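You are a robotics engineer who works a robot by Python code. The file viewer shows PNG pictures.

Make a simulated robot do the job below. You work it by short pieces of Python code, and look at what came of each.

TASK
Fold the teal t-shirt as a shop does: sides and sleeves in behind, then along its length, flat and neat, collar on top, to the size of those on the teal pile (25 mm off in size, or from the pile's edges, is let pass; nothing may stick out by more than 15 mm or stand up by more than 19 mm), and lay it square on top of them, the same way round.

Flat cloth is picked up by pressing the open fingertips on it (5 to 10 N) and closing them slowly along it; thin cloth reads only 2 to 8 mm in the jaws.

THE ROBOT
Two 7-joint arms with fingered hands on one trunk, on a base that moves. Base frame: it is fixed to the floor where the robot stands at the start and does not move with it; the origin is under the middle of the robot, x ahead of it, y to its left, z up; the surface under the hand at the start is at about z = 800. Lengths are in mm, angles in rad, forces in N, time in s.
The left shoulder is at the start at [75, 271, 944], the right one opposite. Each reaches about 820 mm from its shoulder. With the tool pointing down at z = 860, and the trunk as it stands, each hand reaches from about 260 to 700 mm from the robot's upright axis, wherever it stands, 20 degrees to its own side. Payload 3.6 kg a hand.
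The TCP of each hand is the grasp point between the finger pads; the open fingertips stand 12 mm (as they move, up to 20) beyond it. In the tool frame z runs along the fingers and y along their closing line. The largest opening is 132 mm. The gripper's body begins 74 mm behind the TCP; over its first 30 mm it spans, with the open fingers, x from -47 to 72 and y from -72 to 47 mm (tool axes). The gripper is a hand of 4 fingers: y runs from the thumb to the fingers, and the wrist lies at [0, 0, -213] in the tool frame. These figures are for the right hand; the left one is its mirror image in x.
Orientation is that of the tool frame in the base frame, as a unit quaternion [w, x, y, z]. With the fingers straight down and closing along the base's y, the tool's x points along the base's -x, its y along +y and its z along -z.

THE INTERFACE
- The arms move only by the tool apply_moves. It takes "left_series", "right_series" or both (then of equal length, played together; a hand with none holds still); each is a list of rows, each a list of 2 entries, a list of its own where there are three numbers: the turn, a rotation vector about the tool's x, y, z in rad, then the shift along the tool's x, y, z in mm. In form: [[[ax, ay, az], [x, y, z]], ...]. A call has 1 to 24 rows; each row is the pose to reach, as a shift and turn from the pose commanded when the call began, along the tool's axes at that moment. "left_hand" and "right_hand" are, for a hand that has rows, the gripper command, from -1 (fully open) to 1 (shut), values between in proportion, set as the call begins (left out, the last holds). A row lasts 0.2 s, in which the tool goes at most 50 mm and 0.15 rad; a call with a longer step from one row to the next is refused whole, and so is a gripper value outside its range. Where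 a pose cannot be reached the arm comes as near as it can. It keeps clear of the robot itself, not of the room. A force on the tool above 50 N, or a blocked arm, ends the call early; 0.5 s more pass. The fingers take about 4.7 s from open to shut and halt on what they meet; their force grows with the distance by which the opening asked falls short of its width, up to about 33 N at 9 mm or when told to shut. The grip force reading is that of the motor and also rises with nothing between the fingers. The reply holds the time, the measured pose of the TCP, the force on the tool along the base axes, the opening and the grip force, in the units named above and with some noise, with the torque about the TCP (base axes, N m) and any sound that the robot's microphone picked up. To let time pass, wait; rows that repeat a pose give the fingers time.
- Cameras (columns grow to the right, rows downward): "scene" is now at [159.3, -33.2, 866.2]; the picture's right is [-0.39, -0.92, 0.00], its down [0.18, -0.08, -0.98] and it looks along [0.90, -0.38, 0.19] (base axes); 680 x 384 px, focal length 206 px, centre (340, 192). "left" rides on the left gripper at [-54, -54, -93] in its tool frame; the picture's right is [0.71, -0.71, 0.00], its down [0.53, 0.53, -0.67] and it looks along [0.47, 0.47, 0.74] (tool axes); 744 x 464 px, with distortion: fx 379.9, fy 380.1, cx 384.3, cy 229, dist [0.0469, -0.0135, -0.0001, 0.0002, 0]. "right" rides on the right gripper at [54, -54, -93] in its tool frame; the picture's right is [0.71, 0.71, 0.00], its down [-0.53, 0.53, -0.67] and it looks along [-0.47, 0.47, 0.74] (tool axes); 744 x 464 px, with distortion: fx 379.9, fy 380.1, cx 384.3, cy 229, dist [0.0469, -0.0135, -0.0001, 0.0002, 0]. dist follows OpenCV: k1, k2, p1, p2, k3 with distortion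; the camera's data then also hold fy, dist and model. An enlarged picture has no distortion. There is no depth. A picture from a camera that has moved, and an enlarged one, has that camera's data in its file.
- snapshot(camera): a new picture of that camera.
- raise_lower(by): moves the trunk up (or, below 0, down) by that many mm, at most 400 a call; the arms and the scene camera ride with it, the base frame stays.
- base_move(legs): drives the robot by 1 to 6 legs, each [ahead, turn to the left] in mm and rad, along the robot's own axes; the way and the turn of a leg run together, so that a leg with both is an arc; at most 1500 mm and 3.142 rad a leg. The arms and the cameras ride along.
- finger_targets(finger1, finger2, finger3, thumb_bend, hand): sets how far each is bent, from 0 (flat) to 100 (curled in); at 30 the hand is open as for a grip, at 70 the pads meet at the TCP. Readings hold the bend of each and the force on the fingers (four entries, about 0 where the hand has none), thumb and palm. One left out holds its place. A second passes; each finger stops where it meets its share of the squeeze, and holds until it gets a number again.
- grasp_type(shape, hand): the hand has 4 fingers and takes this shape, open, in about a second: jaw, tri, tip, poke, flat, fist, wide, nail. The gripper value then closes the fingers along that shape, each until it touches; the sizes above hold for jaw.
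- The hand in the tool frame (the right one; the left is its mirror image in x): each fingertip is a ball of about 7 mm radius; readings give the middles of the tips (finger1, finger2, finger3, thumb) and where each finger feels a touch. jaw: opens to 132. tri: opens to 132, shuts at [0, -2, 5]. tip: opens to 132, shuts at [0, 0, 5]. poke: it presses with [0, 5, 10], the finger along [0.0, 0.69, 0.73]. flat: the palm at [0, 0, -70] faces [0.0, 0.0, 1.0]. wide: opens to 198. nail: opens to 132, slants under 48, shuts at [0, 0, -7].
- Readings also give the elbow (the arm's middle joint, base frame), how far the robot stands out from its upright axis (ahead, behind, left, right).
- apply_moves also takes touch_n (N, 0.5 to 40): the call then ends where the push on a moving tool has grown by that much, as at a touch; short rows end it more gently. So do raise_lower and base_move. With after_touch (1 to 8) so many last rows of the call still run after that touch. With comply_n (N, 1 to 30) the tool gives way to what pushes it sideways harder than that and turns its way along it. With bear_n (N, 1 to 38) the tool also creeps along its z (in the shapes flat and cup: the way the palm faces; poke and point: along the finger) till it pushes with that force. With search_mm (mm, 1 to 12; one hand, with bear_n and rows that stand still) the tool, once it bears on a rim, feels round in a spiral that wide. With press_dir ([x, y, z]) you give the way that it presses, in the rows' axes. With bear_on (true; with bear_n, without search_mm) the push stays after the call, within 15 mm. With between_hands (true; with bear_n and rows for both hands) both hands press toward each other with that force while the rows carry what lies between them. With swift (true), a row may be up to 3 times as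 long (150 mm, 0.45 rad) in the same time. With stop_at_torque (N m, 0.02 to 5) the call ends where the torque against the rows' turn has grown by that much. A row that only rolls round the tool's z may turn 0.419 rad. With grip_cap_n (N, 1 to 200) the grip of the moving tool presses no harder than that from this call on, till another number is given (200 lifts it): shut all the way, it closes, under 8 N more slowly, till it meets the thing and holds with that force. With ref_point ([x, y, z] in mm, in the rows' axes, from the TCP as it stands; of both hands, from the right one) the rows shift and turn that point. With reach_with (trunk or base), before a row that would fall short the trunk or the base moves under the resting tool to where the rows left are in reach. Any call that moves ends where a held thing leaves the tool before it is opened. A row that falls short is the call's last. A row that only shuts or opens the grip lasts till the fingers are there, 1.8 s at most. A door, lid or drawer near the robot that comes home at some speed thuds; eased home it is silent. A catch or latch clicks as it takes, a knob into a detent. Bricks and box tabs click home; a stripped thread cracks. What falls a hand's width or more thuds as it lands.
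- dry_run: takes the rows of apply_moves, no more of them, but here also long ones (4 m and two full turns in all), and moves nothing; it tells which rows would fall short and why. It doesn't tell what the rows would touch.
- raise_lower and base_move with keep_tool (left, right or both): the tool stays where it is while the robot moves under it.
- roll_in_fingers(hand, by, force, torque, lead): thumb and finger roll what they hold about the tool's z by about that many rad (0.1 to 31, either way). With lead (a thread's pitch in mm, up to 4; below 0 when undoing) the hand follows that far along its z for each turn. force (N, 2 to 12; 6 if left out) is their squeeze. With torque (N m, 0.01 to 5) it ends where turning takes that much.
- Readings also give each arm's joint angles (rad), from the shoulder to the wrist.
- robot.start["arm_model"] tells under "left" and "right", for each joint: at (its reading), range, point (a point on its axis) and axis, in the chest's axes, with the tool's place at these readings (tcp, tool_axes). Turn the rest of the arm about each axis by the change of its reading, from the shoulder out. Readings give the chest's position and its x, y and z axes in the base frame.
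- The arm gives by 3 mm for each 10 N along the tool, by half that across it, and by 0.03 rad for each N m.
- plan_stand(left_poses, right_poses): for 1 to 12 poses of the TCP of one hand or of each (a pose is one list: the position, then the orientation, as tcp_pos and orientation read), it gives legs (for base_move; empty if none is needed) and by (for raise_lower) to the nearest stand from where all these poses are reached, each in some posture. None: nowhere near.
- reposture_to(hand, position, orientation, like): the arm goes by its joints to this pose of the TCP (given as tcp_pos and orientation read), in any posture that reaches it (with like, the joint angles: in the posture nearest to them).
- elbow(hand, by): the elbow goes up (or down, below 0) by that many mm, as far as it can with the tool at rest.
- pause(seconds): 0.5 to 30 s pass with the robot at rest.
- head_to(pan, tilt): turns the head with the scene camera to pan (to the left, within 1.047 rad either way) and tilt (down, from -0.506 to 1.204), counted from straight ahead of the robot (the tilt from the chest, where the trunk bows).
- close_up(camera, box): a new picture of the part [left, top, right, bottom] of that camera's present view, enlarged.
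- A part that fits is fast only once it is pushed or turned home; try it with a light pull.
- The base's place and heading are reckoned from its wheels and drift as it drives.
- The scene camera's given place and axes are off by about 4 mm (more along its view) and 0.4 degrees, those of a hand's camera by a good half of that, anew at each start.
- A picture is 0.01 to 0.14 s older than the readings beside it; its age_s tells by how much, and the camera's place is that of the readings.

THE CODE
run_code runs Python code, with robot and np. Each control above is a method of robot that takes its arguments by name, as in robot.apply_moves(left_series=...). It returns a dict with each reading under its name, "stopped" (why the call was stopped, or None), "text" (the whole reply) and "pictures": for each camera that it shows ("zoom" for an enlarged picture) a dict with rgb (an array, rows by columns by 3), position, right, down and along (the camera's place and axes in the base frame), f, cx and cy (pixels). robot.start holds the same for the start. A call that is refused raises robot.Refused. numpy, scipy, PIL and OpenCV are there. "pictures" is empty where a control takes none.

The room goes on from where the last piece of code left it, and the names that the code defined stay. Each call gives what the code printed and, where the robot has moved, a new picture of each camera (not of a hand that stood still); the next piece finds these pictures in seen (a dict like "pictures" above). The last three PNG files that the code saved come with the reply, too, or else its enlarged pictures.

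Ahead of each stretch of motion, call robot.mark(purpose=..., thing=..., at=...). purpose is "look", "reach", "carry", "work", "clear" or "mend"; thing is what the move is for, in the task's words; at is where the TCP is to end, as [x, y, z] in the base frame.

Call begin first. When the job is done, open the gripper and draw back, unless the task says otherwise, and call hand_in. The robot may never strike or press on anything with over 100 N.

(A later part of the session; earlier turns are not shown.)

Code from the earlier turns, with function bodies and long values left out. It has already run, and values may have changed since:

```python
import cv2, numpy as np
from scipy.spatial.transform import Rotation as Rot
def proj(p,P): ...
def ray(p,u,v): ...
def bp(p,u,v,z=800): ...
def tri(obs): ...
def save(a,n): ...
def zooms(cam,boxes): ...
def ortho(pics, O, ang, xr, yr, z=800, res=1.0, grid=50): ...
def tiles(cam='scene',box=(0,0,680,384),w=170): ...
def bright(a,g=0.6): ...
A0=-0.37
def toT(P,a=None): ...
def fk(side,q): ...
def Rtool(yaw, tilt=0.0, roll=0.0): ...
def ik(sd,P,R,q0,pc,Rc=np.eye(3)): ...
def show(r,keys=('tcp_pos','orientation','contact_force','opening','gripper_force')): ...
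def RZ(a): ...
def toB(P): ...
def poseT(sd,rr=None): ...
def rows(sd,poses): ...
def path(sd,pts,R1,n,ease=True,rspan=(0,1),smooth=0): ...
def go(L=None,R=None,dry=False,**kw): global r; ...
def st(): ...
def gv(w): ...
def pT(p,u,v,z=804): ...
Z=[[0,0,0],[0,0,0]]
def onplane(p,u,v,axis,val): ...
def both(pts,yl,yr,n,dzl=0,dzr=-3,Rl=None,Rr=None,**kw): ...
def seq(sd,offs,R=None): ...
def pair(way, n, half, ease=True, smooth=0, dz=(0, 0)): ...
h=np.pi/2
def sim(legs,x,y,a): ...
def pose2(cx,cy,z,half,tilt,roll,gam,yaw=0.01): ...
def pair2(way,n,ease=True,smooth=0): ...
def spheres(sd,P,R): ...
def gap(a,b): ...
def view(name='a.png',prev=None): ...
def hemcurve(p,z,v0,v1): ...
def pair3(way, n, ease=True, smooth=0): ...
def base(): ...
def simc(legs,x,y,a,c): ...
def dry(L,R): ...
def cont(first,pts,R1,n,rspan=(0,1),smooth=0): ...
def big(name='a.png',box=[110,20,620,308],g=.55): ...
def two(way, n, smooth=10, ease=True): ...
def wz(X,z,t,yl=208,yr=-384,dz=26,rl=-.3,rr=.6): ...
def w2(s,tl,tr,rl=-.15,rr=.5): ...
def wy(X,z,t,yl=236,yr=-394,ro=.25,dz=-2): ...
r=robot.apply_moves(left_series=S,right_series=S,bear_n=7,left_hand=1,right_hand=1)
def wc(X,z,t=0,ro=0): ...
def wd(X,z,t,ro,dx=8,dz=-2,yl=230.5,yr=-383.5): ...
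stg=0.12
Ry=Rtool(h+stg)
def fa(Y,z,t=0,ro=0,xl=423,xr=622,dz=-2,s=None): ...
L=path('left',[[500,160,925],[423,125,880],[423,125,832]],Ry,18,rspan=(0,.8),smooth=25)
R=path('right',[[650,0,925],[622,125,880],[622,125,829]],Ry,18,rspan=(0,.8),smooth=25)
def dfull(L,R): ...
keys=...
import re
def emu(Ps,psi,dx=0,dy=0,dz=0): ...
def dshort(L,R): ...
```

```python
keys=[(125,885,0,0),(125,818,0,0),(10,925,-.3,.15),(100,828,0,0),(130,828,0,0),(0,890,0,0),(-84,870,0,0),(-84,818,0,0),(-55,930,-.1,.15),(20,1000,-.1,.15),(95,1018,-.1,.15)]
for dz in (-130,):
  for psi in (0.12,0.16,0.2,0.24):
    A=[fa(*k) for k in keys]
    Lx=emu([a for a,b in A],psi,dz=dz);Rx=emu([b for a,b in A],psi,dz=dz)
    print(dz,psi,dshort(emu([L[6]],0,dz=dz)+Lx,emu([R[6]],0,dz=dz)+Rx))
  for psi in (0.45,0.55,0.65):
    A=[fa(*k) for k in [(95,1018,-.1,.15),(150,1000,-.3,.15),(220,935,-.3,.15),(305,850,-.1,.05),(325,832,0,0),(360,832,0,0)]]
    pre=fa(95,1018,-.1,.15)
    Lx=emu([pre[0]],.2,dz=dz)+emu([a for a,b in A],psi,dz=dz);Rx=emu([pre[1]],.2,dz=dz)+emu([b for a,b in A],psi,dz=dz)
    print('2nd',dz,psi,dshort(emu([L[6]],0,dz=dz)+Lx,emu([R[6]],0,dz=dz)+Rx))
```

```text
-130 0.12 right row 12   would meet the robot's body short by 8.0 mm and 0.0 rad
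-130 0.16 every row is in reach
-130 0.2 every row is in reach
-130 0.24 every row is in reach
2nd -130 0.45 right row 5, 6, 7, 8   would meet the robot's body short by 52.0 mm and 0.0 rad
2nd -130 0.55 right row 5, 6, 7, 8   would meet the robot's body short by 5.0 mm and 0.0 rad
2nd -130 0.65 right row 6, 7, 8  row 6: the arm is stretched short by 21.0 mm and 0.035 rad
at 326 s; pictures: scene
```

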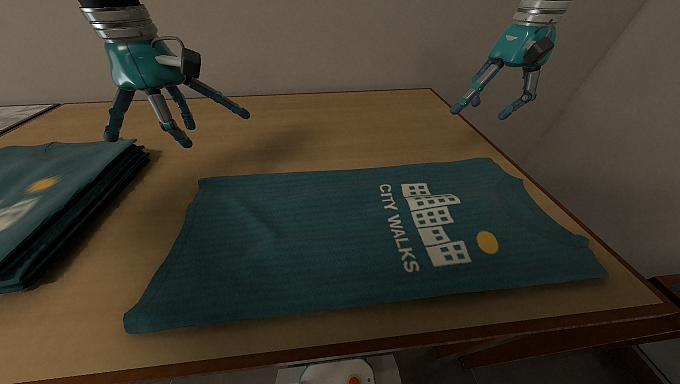

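```python
stg=0.14
k1=[(57,885,0,0),(57,818,0,0),(25,900,-.1,.15),(-10,995,-.25,.15),(60,925,-.25,.15),(160,828,0,0),(192,828,0,0),(180,890,0,0)]
k2=[(49,885,0,0),(49,818,0,0),(85,895,0,.1),(170,945,-.1,.15),(220,935,-.15,.15),(303,830,0,0),(335,830,0,0),(335,880,0,0)]
for dz in (-130,):
  for psi in (0.25,0.33,0.41):
    A=[fa(*k,xl=429,xr=617) for k in k1]
    print('i',dz,psi,gap(*A[1]),dshort(emu([L[6]],0,dz=dz)+emu([a for a,b in A],psi,dz=dz),emu([R[6]],0,dz=dz)+emu([b for a,b in A],psi,dz=dz)))
  for psi in (0.62,0.7,0.78):
    A=[fa(*k,xl=425,xr=625) for k in k2]
    print('ii',dz,psi,dshort(emu([L[6]],0,dz=dz)+emu([a for a,b in A],psi,dz=dz),emu([R[6]],0,dz=dz)+emu([b for a,b in A],psi,dz=dz)))
```

```text
i -130 0.25 22.5 right row 8   would meet the robot's body short by 8.0 mm and 0.0 rad
i -130 0.33 22.5 every row is in reach
i -130 0.41 22.5 every row is in reach
ii -130 0.62 right row 8, 9  row 8: the arm is stretched short by 27.0 mm and 0.0 rad
ii -130 0.7 every row is in reach
ii -130 0.78 left row 2, 3   would meet the robot's body short by 17.0 mm and 0.0 rad
at 326 s; pictures: scene
```

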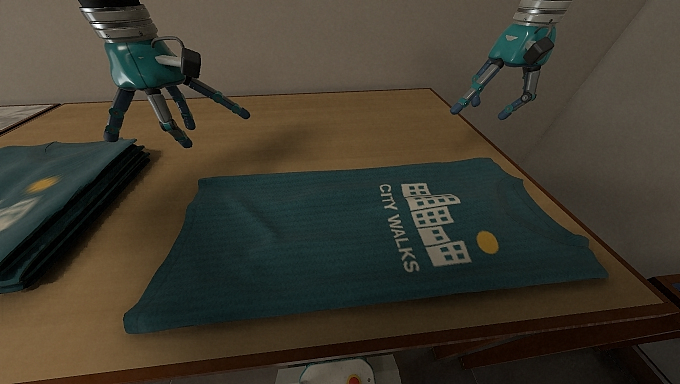

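```python
robot.mark(purpose='reach',thing='teal t-shirt: hem end, to fold it along its length',at=toB([429,57,890]).round().tolist())
a,b=fa(57,890,xl=429,xr=617)
(Pl,Rl),(Pr,Rr)=emu([a,b],0.36,dz=-130)
print(Pl,Pr)
L=path('left',[[520,80,1000],Pl],Rl,14,smooth=30)
R=path('right',[[660,-260,1000],Pr],Rr,14,smooth=30)
print(min(gap(a_,b_) for a_,b_ in zip(L,R)),dshort(L,R))
go(L,R,left_hand=gv(56),right_hand=gv(56))
r=robot.base_move(legs=[[0,0.36]]);st();print(base())
```

```text
[ 437.03612841  -46.43805458 1020.        ] [ 612.98473126 -112.66561043 1018.        ]
22.5 every row is in reach
t 329.5 stopped None chest [132.0, -71.3, 1238.0]
  left [ 437.5  -46.5 1019. ] z [ 0.  0. -1.] y [0.22 0.98 0.  ] F [ 0.7  0.5 -0.1] open 55.2 grip 0.0 ff [0.0, 0.0, 0.1, 0.1, 0.0, 0.0]
  right [ 613.4 -112.4 1017.1] z [ 0.   -0.01 -1.  ] y [ 0.22  0.98 -0.01] F [ 0.1 -0.1  0.1] open 55.1 grip 0.2 ff [0.0, 0.0, 0.0, 0.0, 0.0, 0.0]
  > left joints allow a turn about the tool's z of: [2.967, -2.967]
  > right joints allow a turn about the tool's z of: [3.142, -2.793]
  > stops so far: 1
t 331.5 stopped None chest [128.9, -88.3, 1238.3]
  left [ 430.7   41.  1019.1] z [ 0.  0. -1.] y [-0.14  0.99  0.  ] F [-0.   0.1 -0.4] open 55.2 grip 0.0 ff [0.0, 0.0, 0.0, 0.0, 0.0, 0.0]
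  right [ 619.4   41.4 1017.5] z [ 0. -0. -1.] y [-0.14  0.99 -0.  ] F [ 0.4 -0.1  0.2] open 55.1 grip 0.1 ff [0.0, 0.0, 0.0, 0.1, 0.1, 0.0]
  > stops so far: 1
(np.float64(148.6), np.float64(-36.5), 0.378)
at 331 s; pictures: scene, right, left
```

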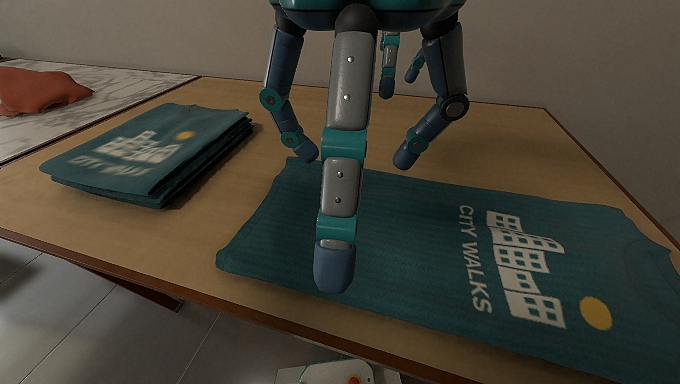

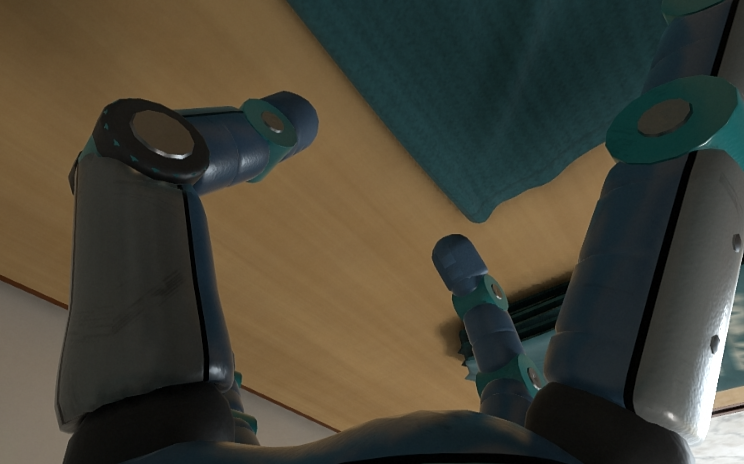

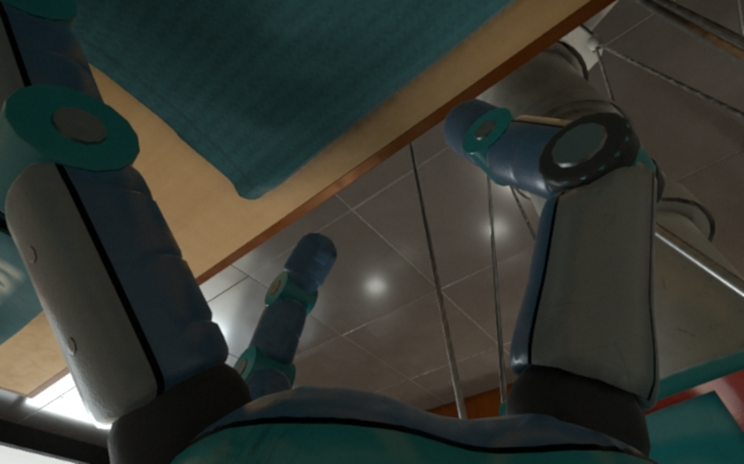

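```python
P=tiles('scene',(30,80,680,384),200)
a,_=ortho(P,(0,0),A0,(330,820),(-480,720),811,1.0)
b,_=ortho([seen['left']],(0,0),A0,(330,720),(-100,300),811,.66,grid=25)
c,_=ortho([seen['right']],(0,0),A0,(330,720),(-100,300),811,.66,grid=25)
save(a,'a.png');save(np.hstack([b,c]),'b.png')
```

```text
at 331 s; pictures: a.png, b.png
```

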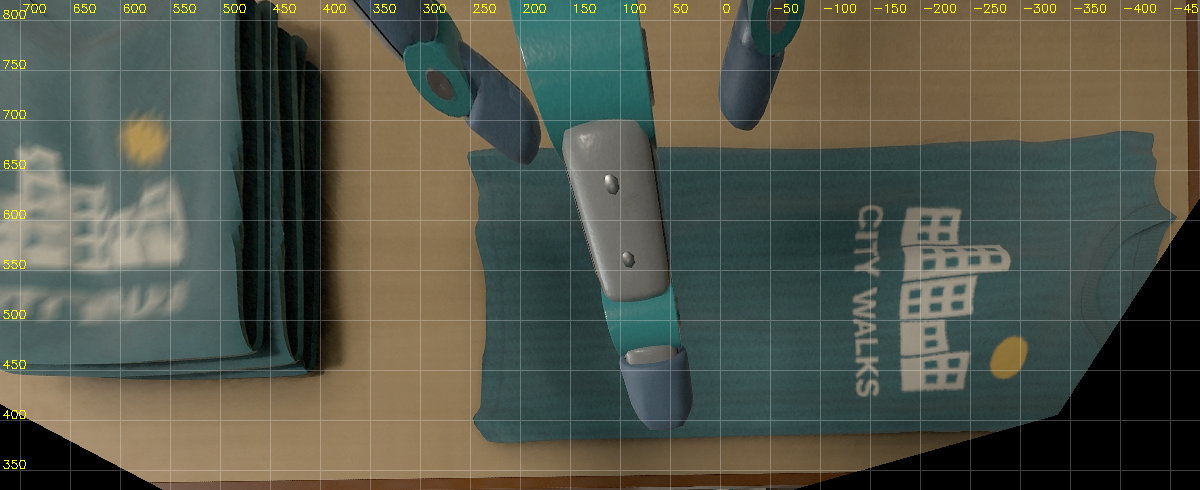

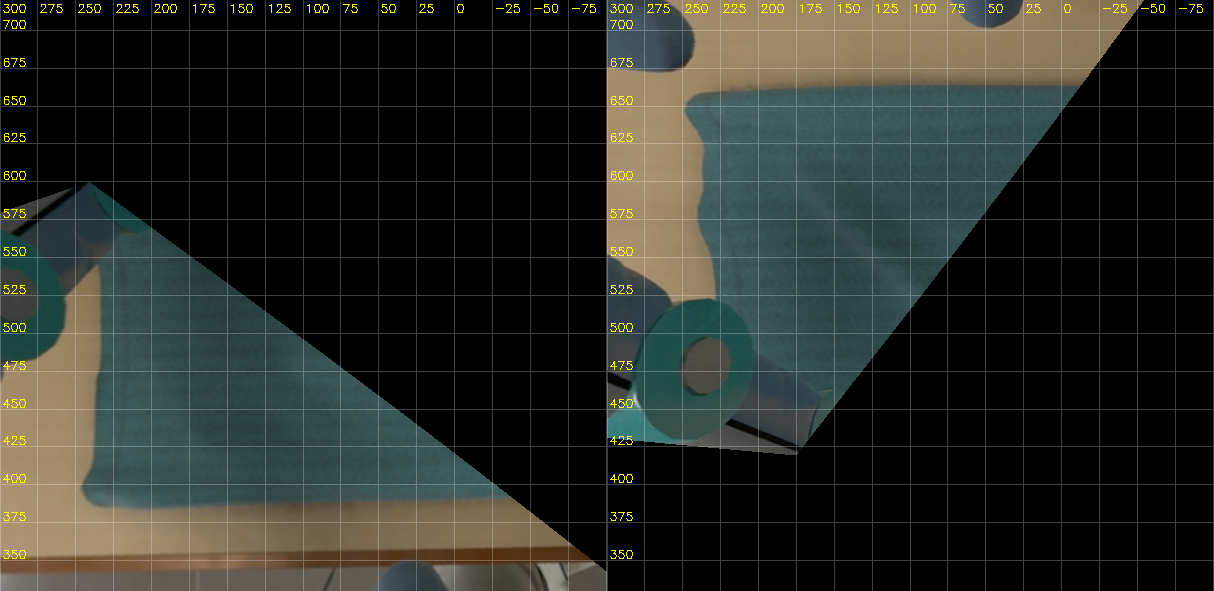

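```python
r=robot.raise_lower(by=-130);st()
Ry=Rtool(h+stg)
L=path('left',[[433,55,850],[433,55,830]],Ry,6)
R=path('right',[[618,58,848],[618,58,828]],Ry,6)
print(dshort(L,R))
go(L,R)
r=robot.apply_moves(left_series=[Z]*6,right_series=[Z]*6,bear_n=8);st()
print(r['left_fingertips'],r['right_fingertips'])
```

```text
t 333.6 stopped None chest [136.6, -87.9, 1109.1]
  left [431.1  41.3 889.9] z [ 0.  0. -1.] y [-0.14  0.99  0.  ] F [0.2 0.2 0.4] open 55.2 grip 0.1 ff [0.0, 0.0, 0.1, 0.1, 0.0, 0.1]
  right [619.6  41.7 888.2] z [ 0. -0. -1.] y [-0.14  0.99 -0.  ] F [ 0.  -0.3 -0.1] open 55.1 grip 0.0 ff [0.0, 0.0, 0.0, 0.0, 0.0, 0.0]
  > stops so far: 1
every row is in reach
t 335.6 stopped None chest [137.0, -88.1, 1108.7]
  left [432.5  54.8 829.1] z [-0.  0. -1.] y [-0.14  0.99  0.  ] F [ 0.2  0.4 -0.2] open 55.2 grip 0.0 ff [0.0, 0.0, 0.0, 0.0, 0.0, 0.1]
  right [617.9  57.6 827.4] z [ 0. -0. -1.] y [-0.14  0.99 -0.  ] F [ 0.4 -0.1  0.1] open 55.1 grip 0.1 ff [0.0, 0.1, 0.1, 0.1, 0.0, 0.1]
  > left joints allow a turn about the tool's z of: [2.967, -3.142]
  > right joints allow a turn about the tool's z of: [3.316, -2.793]
  > stops so far: 1
t 337.3 stopped None chest [136.2, -88.0, 1108.8]
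  left [433.1  54.6 816.3] z [ 0.  0. -1.] y [-0.14  0.99  0.  ] F [0.8 1.4 7.7] open 57.0 grip 0.0 ff [0.1, 0.2, 0.0, 0.0, 0.0, 0.0]
  right [617.8  58.1 813.9] z [ 0. -0. -1.] y [-0.14  0.99 -0.  ] F [ 1.2 -0.6  7.6] open 55.5 grip 0.0 ff [0.0, 0.0, 0.0, 0.0, 0.0, 0.1]
  > left joints allow a turn about the tool's z of: [2.967, -3.142]
  > right joints allow a turn about the tool's z of: [3.316, -2.793]
  > stops so far: 1
[[-96.3, -0.9, -8.8], [-0.1, 34.7, 4.8], [96.4, 0.2, -9.5], [-0.4, -34.9, 5.5]] [[91.4, 0.5, -6.4], [-0.3, 33.6, 4.8], [-96.4, -0.2, -9.9], [0.3, -35.3, 4.8]]
at 337 s; pictures: scene, right, left
```

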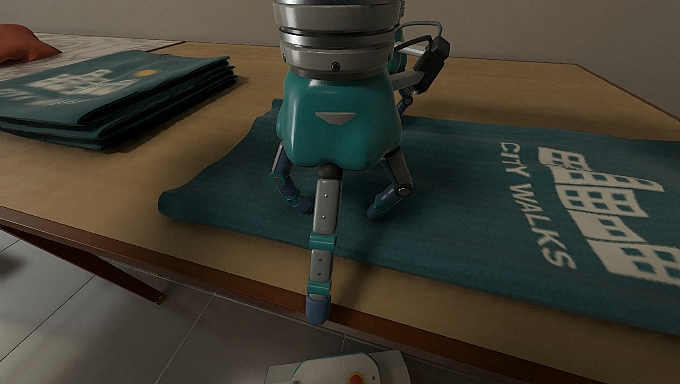

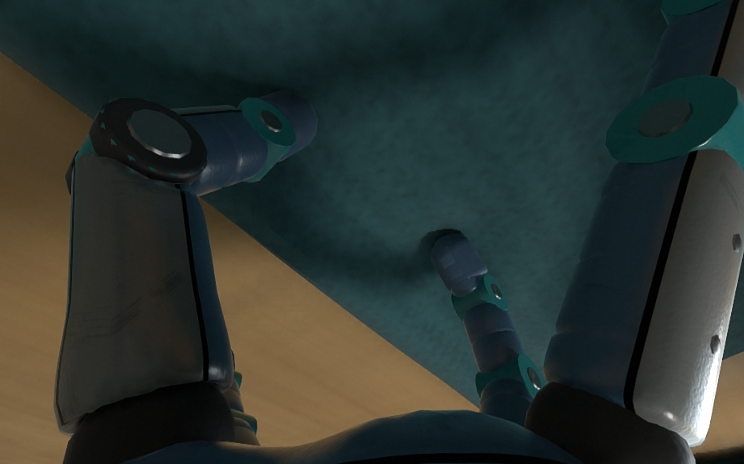

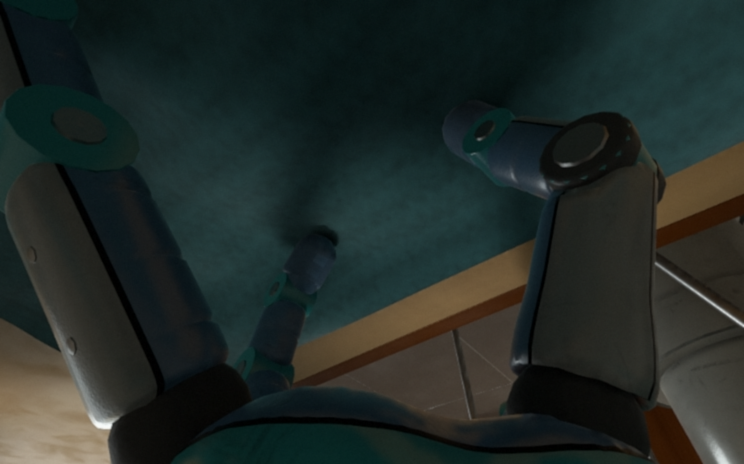

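```python
r=robot.apply_moves(left_series=[Z]*12,right_series=[Z]*12,bear_n=8,left_hand=1,right_hand=1);st()
print(r['left_fingertips'],r['right_fingertips'])
def fa2(way,n,smooth=8,xl=433,xr=618,dyr=3,dz=-2,s=None,ease=True):
    # rows: Y,z,tilt,roll,spread
    W=np.array(way,float);D=np.diff(W,axis=0)
    d=np.r_[0,np.cumsum(np.linalg.norm(D[:,:2],axis=1)+60*np.abs(D[:,2:4]).max(1)+1e-6)]
    v=np.minimum(1,np.minimum(np.arange(1,n+1),np.arange(n,0,-1))/3.) if ease else np.ones(n);t=np.cumsum(v)/v.sum()
    L=[];R=[];s=stg if s is None else s
    for u in t:
        w=min(smooth,u*d[-1],(1-u)*d[-1]);ss=u*d[-1]+np.linspace(-w,w,9)
        Y,z,ti,ro,sp=[np.interp(ss,d,W[:,i]).mean() for i in range(5)]
        Rt=Rot.from_rotvec([ti,0,0]).as_matrix()
        L.append((np.array([xl-sp,Y,z]),Rt@Rtool(h+s,0,-ro)));R.append((np.array([xr+sp,Y+dyr,z+dz]),Rt@Rtool(h+s,0,ro)))
    return L,R
L,R=fa2([(55,816,0,0,0),(50,850,0,.08,1),(25,915,-.1,.15,2),(-15,995,-.2,.15,2)],12)
print(L[-1][1][:,2],dshort(L,R))
z=big('a.png',box=[120,60,620,342])
```

```text
t 343.3 stopped None chest [136.0, -88.3, 1108.6]
  left [433.1  54.  813.6] z [ 0.01  0.   -1.  ] y [-0.14  0.99  0.  ] F [-0.  -1.3  8. ] open 18.0 grip 33.3 ff [0.0, 0.0, 0.0, 0.0, 0.0, 0.0]
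  right [617.   58.  810.7] z [ 0. -0. -1.] y [-0.14  0.99 -0.  ] F [ 1.  -1.4  7.9] open 16.4 grip 32.7 ff [0.0, 0.1, 0.1, 0.0, 0.0, 0.1]
  > left joints allow a turn about the tool's z of: [3.142, -3.142]
  > right joints allow a turn about the tool's z of: [3.316, -2.793]
  > stops so far: 1
[[-77.1, 0.1, 2.8], [0.2, 20.2, 0.8], [75.6, -0.1, 4.1], [0.2, 2.5, 1.0]] [[76.7, 0.1, 3.0], [0.2, 6.9, 0.5], [-74.9, -0.7, 3.6], [0.1, -8.6, 1.1]]
[ 0.14797603 -0.1760011  -0.97320435] every row is in reach
at 343 s; pictures: scene, right, left, a.png
```

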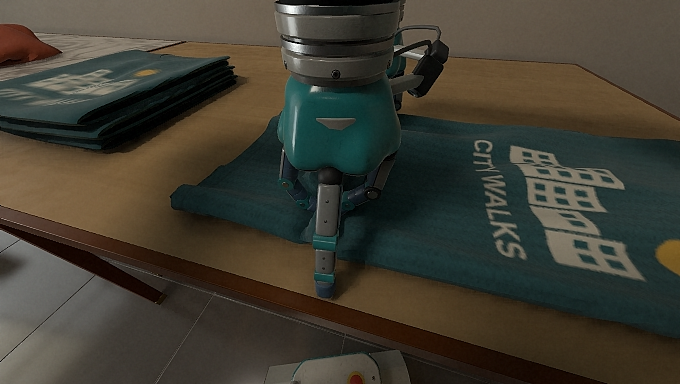

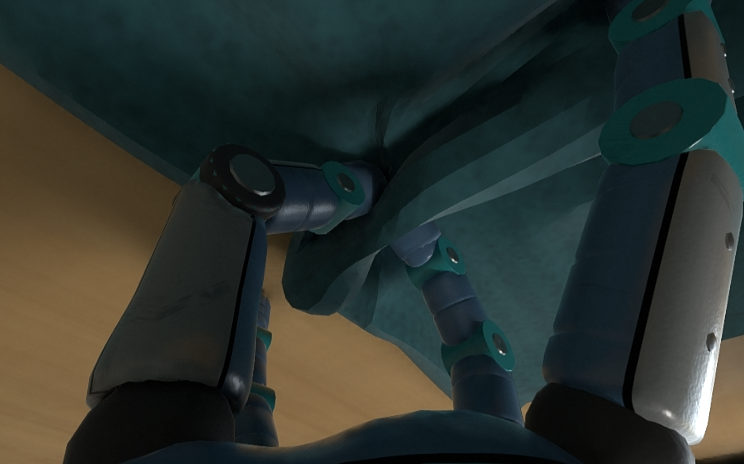

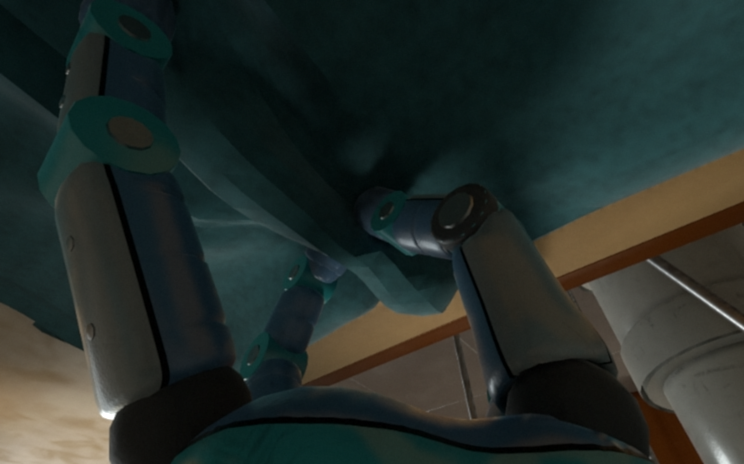

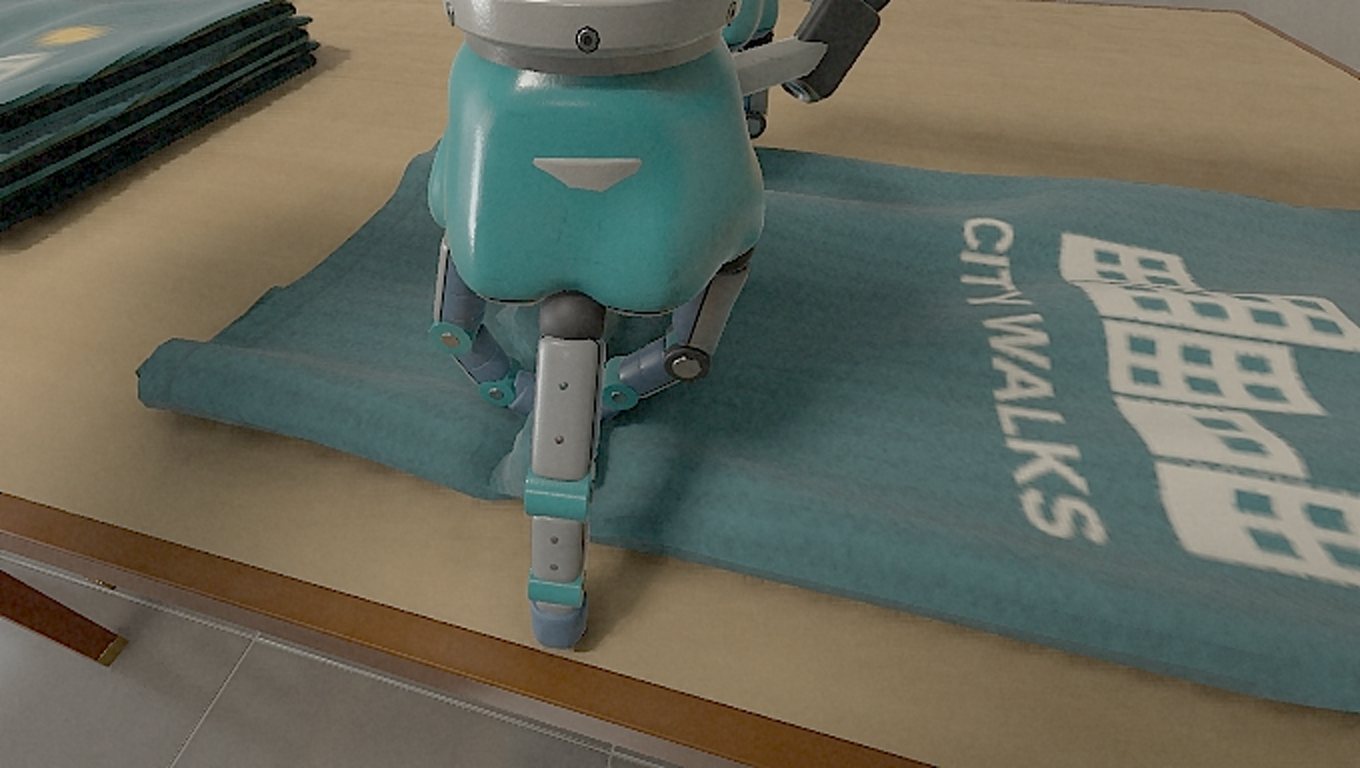

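```python
robot.mark(purpose='work',thing='teal t-shirt: fold along its length, tuck the hem end under',at=toB([433,-25,990]).round().tolist())
def sh(L,dy): return [(P+np.array([0,dy*min(1,(i+1)/4),0]),Rm) for i,(P,Rm) in enumerate(L)]
L,R=fa2([(55,814,0,0,0),(50,850,0,.08,1),(25,915,-.1,.15,2),(-15,990,-.2,.15,2)],14)
L=sh(L,-11)
print(dshort(L,R))
go(L,R)
z=big('a.png',box=[60,0,680,350])
```

```text
every row is in reach
t 347.1 stopped None chest [137.1, -88.0, 1108.9]
  left [431.9 -24.3 986.8] z [ 0.15 -0.17 -0.97] y [-0.14  0.97 -0.19] F [ 0.6  0.2 -0.6] open 17.1 grip 32.4 ff [0.1, 0.0, 0.0, 0.1, 0.0, 0.0]
  right [621.  -12.9 983.4] z [-0.16 -0.22 -0.96] y [-0.14  0.97 -0.19] F [-0.  -0.2  0.1] open 15.9 grip 32.9 ff [0.0, 0.1, 0.0, 0.0, 0.0, 0.0]
  > left joints allow a turn about the tool's z of: [3.142, -2.793]
  > right joints allow a turn about the tool's z of: [3.316, -2.793]
  > stops so far: 1
at 347 s; pictures: scene, right, left, a.png
```

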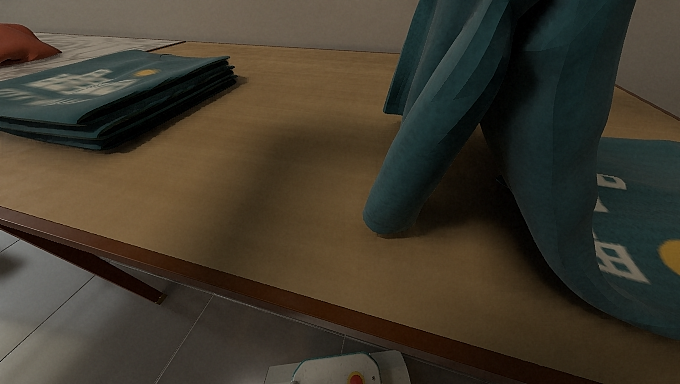

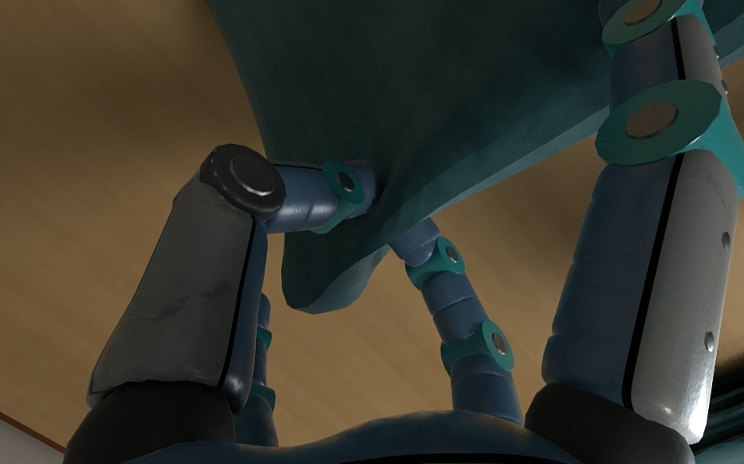

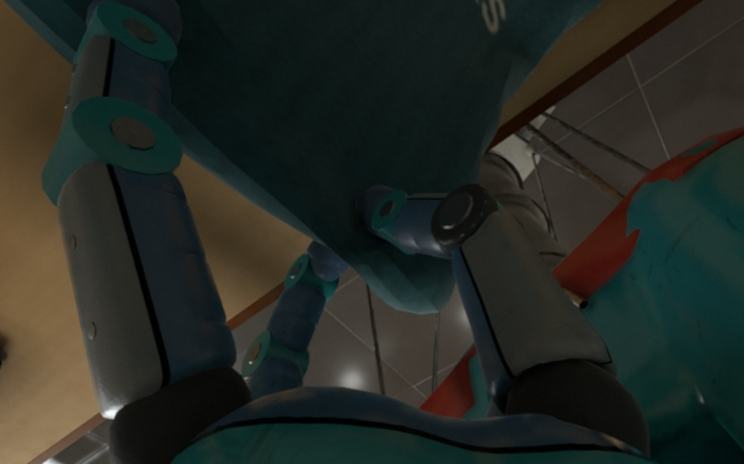

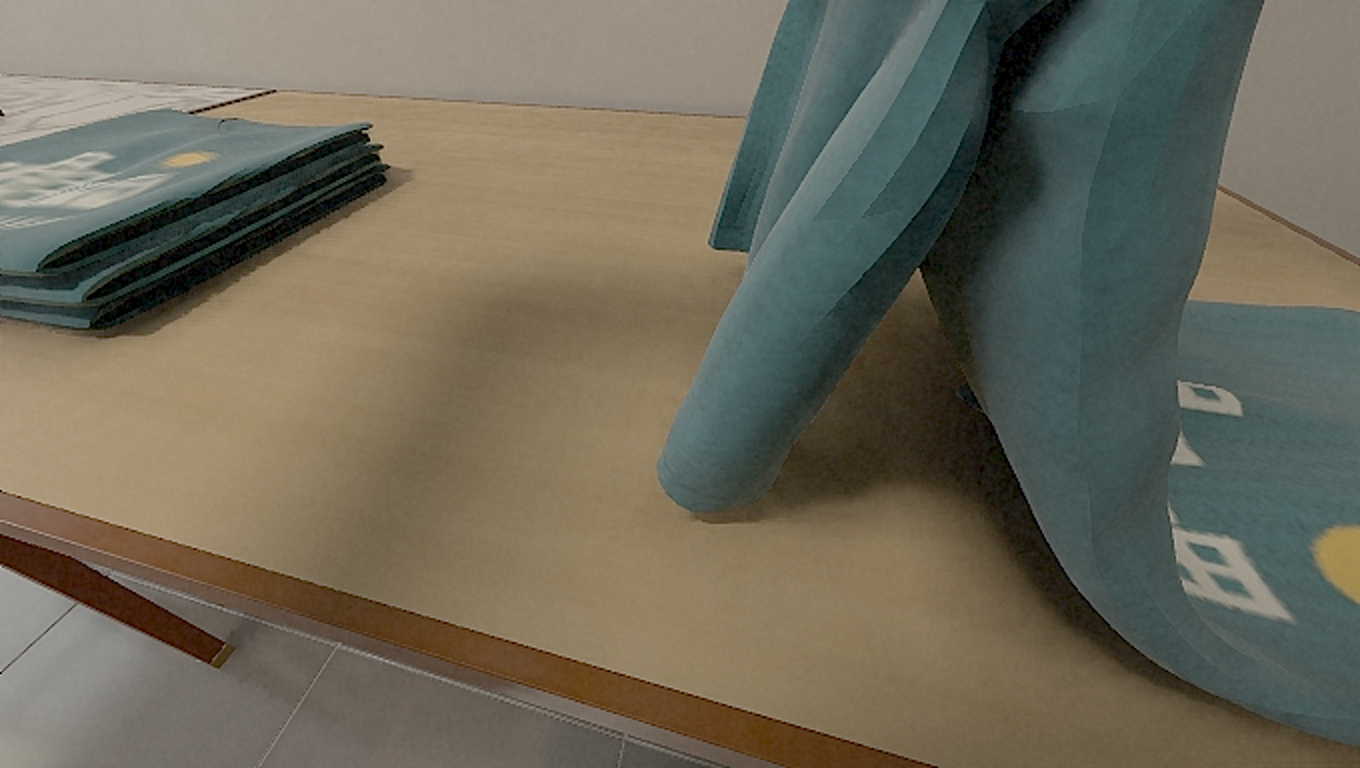

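```python
s=seen['scene'];print(toT(s['position']))
for u,v in [(385,237),(364,215),(410,226),(385,112),(400,114)]:
    print((u,v),pT(s,u,v,802),pT(s,u,v,815),onplane(s,u,v,0,660))
z1=robot.close_up(camera='scene',box=[320,150,490,246])['pictures']['zoom']
z2=robot.close_up(camera='scene',box=[320,60,490,156])['pictures']['zoom']
save(np.vstack([bright(z2['rgb'],.45),bright(z1['rgb'],.45)]),'a.png')
a,_=ortho([s],(0,0),A0,(330,820),(-300,300),803,.8);save(a,'b.png')
```

```text
[300.41878082  14.41131944 982.8       ]
(385, 237) [421.2   1.3 802. ] [412.6   2.3 815. ] [660.  -24.5 444.7]
(364, 215) [443.   27.2 802. ] [432.8  26.3 815. ] [660.   46.7 526.9]
(410, 226) [441.9 -22.4 802. ] [431.7 -19.7 815. ] [660.  -79.1 523.2]
(385, 112) [706.2  37.  802. ] [677.1  35.4 815. ] [660.   34.4 822.6]
(400, 114) [705.4   7.9 802. ] [676.3   8.3 815. ] [660.    8.6 822.3]
at 348 s; pictures: a.png, b.png
```

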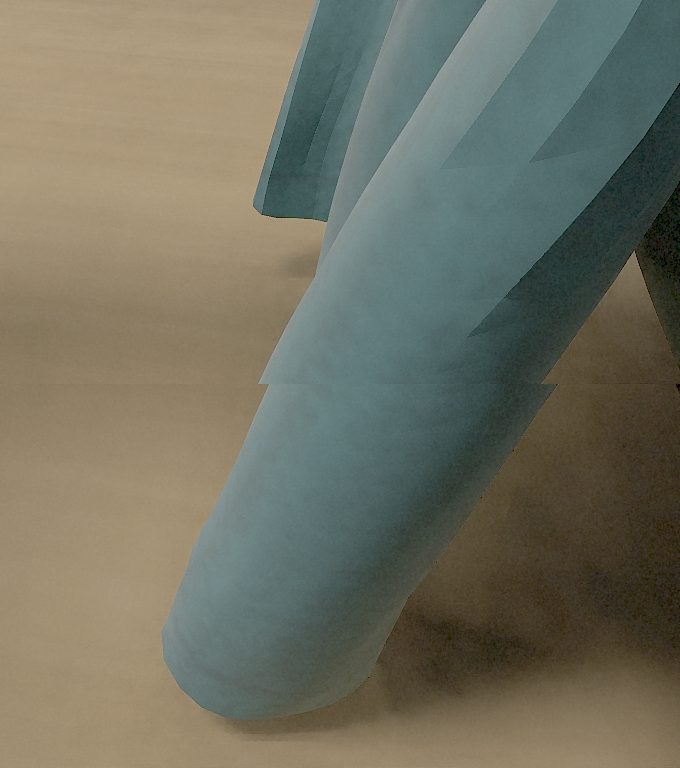

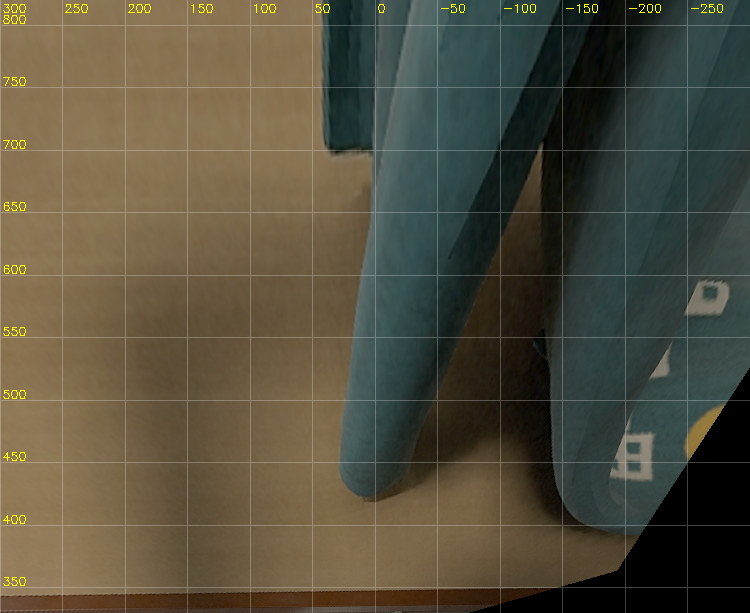

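```python
way=[(-15,988,-.2,.15,2),(-52,997,-.4,.15,2),(-25,980,-.4,.15,2),(60,903,-.25,.12,2),(132,840,-.05,.04,1),(148,829,0,0,0)]
L,R=fa2(way,20,smooth=6)
L=[(P+np.array([0,-11,0]),Rm) for P,Rm in L]
t=dshort(L,R);print(t)
if t.startswith('every'):
    robot.mark(purpose='work',thing='teal t-shirt: fold along its length, tuck the hem end under',at=toB([433,137,829]).round().tolist())
    go(L,R)
    z=big('a.png',box=[60,0,680,350])
```

```text
every row is in reach
t 352.7 stopped None chest [136.7, -87.9, 1107.7]
  left [431.8 135.7 827.3] z [-0.   -0.01 -1.  ] y [-0.14  0.99 -0.01] F [ 0.6 -0.3  0.9] open 15.6 grip 32.8 ff [0.1, 0.0, 0.0, 0.1, 0.0, 0.0]
  right [618.8 151.2 827.6] z [ 0. -0. -1.] y [-0.14  0.99 -0.  ] F [-0.1 -0.4  0.4] open 15.3 grip 32.4 ff [0.0, 0.0, 0.0, 0.1, 0.0, 0.0]
  > left joints allow a turn about the tool's z of: [2.967, -3.142]
  > right joints allow a turn about the tool's z of: [3.316, -2.793]
  > stops so far: 1
at 353 s; pictures: scene, right, left, a.png
```

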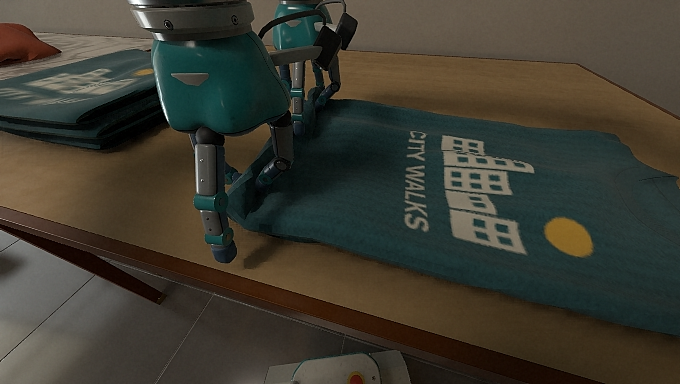

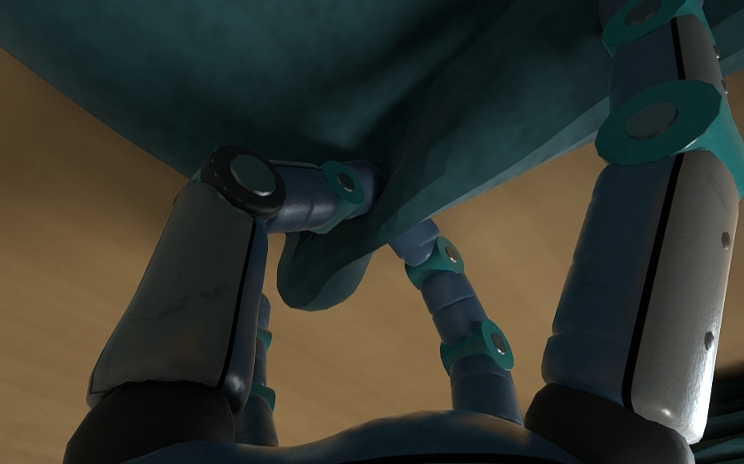

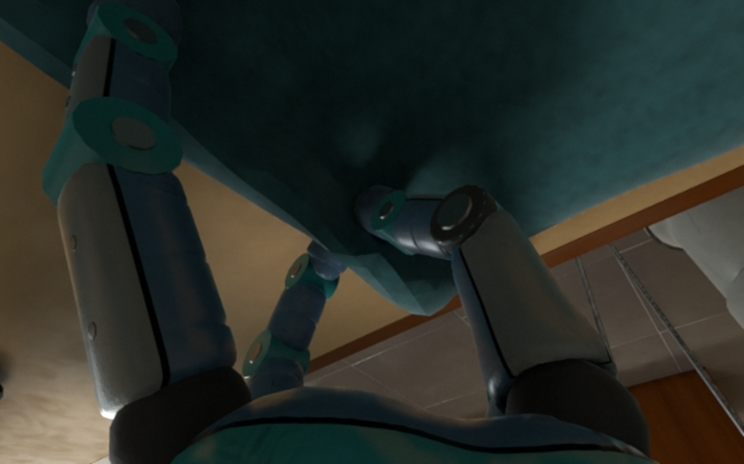

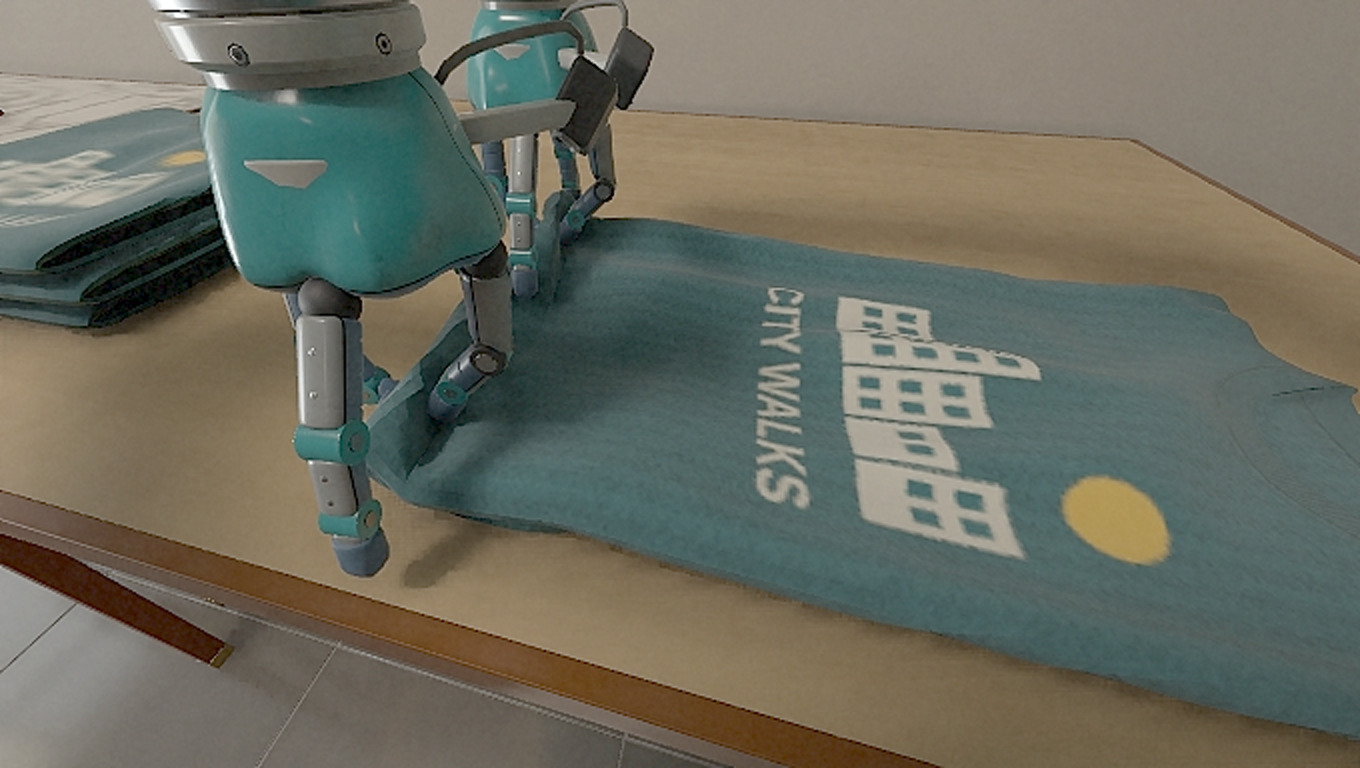

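```python
robot.mark(purpose='clear',thing='teal t-shirt: let go of the tuck',at=toB([433,170,900]).round().tolist())
offs=[[0,y,z] for y,z in ((1,0),(3,0),(6,1),(10,1),(14,2),(18,2),(22,3),(26,3),(30,4),(33,5))]
go(seq('left',offs),seq('right',offs),left_hand=gv(56),right_hand=gv(56))
L=path('left',[[431,172,875],[430,150,925]],None,6,smooth=15);R=path('right',[[620,186,875],[622,160,925]],None,6,smooth=15)
print(dshort(L,R));go(L,R)
P=tiles('scene',(100,40,680,384),200)
a,_=ortho(P,(0,0),A0,(330,760),(-420,300),815,.8)
b,_=ortho([seen['left'],seen['right']],(0,0),A0,(330,760),(-100,300),815,.8)
save(a,'a.png')
z=big('b.png',box=[60,0,680,350])
```

```text
t 355.3 stopped None chest [136.9, -87.9, 1107.7]
  left [431.  169.5 831. ] z [-0.01 -0.   -1.  ] y [-0.15  0.99 -0.  ] F [-1.   2.6 -1.7] open 56.1 grip 0.0 ff [0.1, 0.1, 0.0, 0.1, 0.1, 0.0]
  right [619.7 183.4 833.2] z [ 0. -0. -1.] y [-0.15  0.99 -0.  ] F [ 1.6 -2.6  1.2] open 58.2 grip 0.1 ff [0.0, 0.0, 0.1, 0.1, 0.1, 0.1]
  > left joints allow a turn about the tool's z of: [2.793, -3.316]
  > right joints allow a turn about the tool's z of: [3.316, -2.618]
  > stops so far: 1
every row is in reach
t 357.0 stopped None chest [136.9, -87.7, 1108.2]
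  left [430.2 149.8 925.9] z [-0. -0. -1.] y [-0.14  0.99 -0.  ] F [ 0.4  0.4 -0.1] open 56.0 grip 0.0 ff [0.1, 0.1, 0.0, 0.0, 0.0, 0.0]
  right [620.3 160.4 924.3] z [ 0. -0. -1.] y [-0.14  0.99 -0.  ] F [ 0.1  0.1 -0.1] open 58.2 grip 0.1 ff [0.0, 0.0, 0.0, 0.0, 0.0, 0.1]
  > left joints allow a turn about the tool's z of: [2.793, -2.967]
  > right joints allow a turn about the tool's z of: [3.316, -2.793]
  > stops so far: 1
at 357 s; pictures: scene, right, left, a.png, b.png
```

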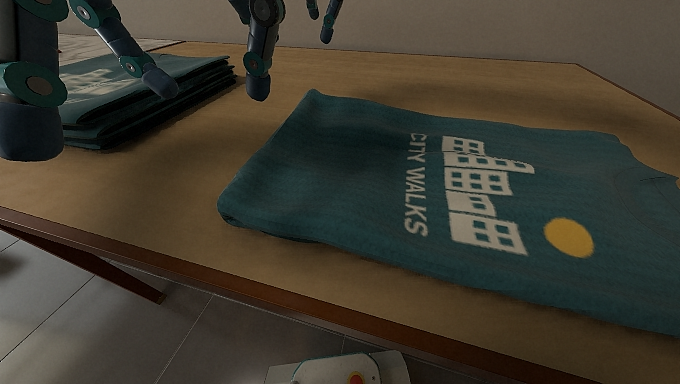

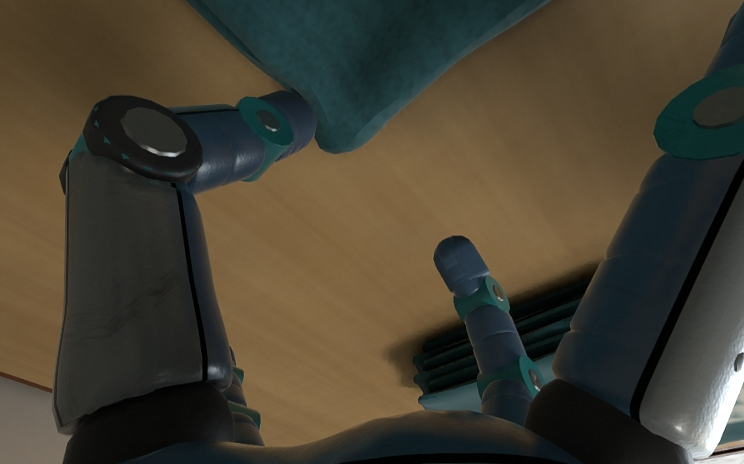

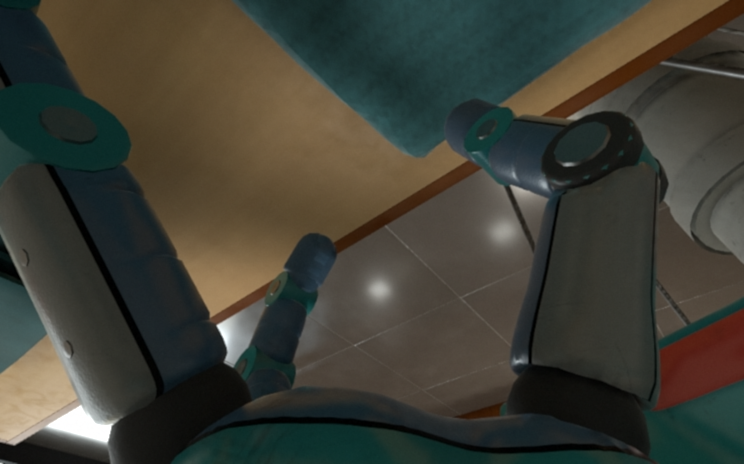

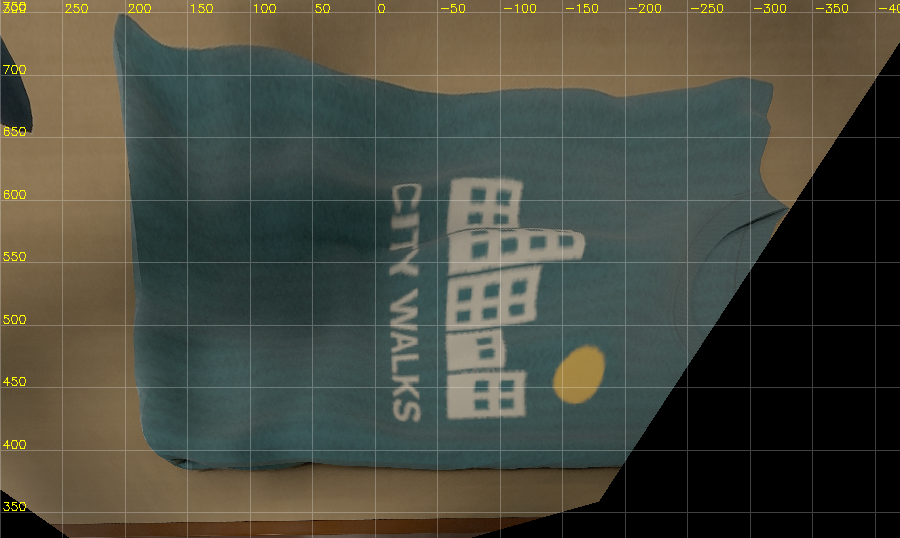

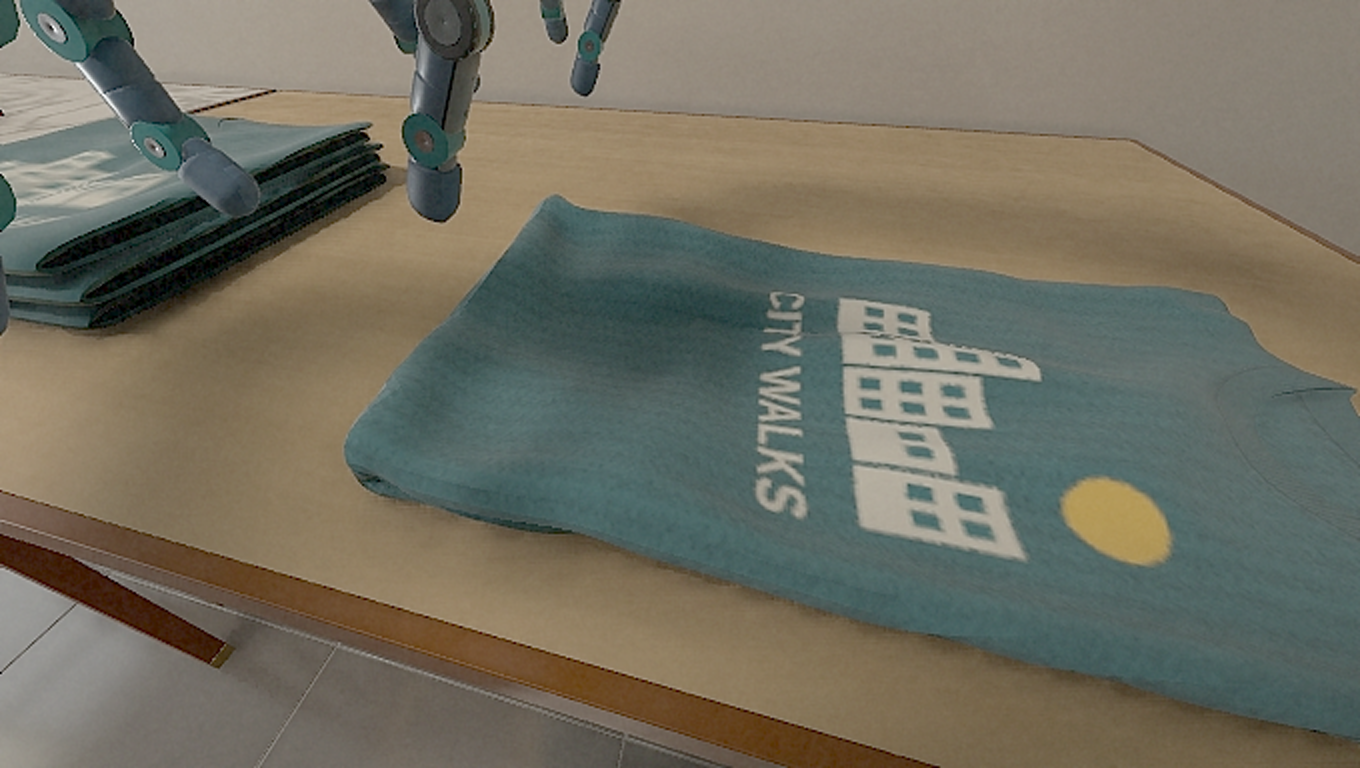

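```python
stg=0.16
ks=[(-28,880,0,0,0),(-28,816,0,0,0),(-3,816,0,0,0),(12,875,0,.08,1),(55,932,0,.15,2),(110,962,.1,.15,2),(148,962,.2,.15,2),(182,912,.3,.12,2),(215,862,.3,.08,1),(238,838,.2,0,0),(268,840,.2,0,0),(268,900,.2,0,0)]
def fk(k,xl=428,xr=626,dyr=2):
    Y,z,ti,ro,sp=k;Rt=Rot.from_rotvec([ti,0,0]).as_matrix()
    return (np.array([xl-sp,Y,z]),Rt@Rtool(h+stg,0,-ro)),(np.array([xr+sp,Y+dyr,z-2]),Rt@Rtool(h+stg,0,ro))
A=[fk(k) for k in ks]
print(A[7][0][1][:,2])
print(dshort([a for a,b in A],[b for a,b in A]))
b,_=ortho([seen['left']],(0,0),A0,(330,720),(-50,250),818,.66,grid=25)
c,_=ortho([seen['right']],(0,0),A0,(330,720),(-50,250),818,.66,grid=25)
save(np.hstack([b,c]),'a.png')
z1=robot.close_up(camera='scene',box=[210,160,430,284])['pictures']['zoom']
save(cv2.resize(bright(z1['rgb'],.4),None,fx=2,fy=2,interpolation=cv2.INTER_CUBIC),'b.png')
```

```text
[ 0.11818316  0.31161551 -0.94283006]
right row 11, 12   would meet the robot's body short by 14.0 mm and 0.0 rad
at 357 s; pictures: scene, a.png, b.png
```

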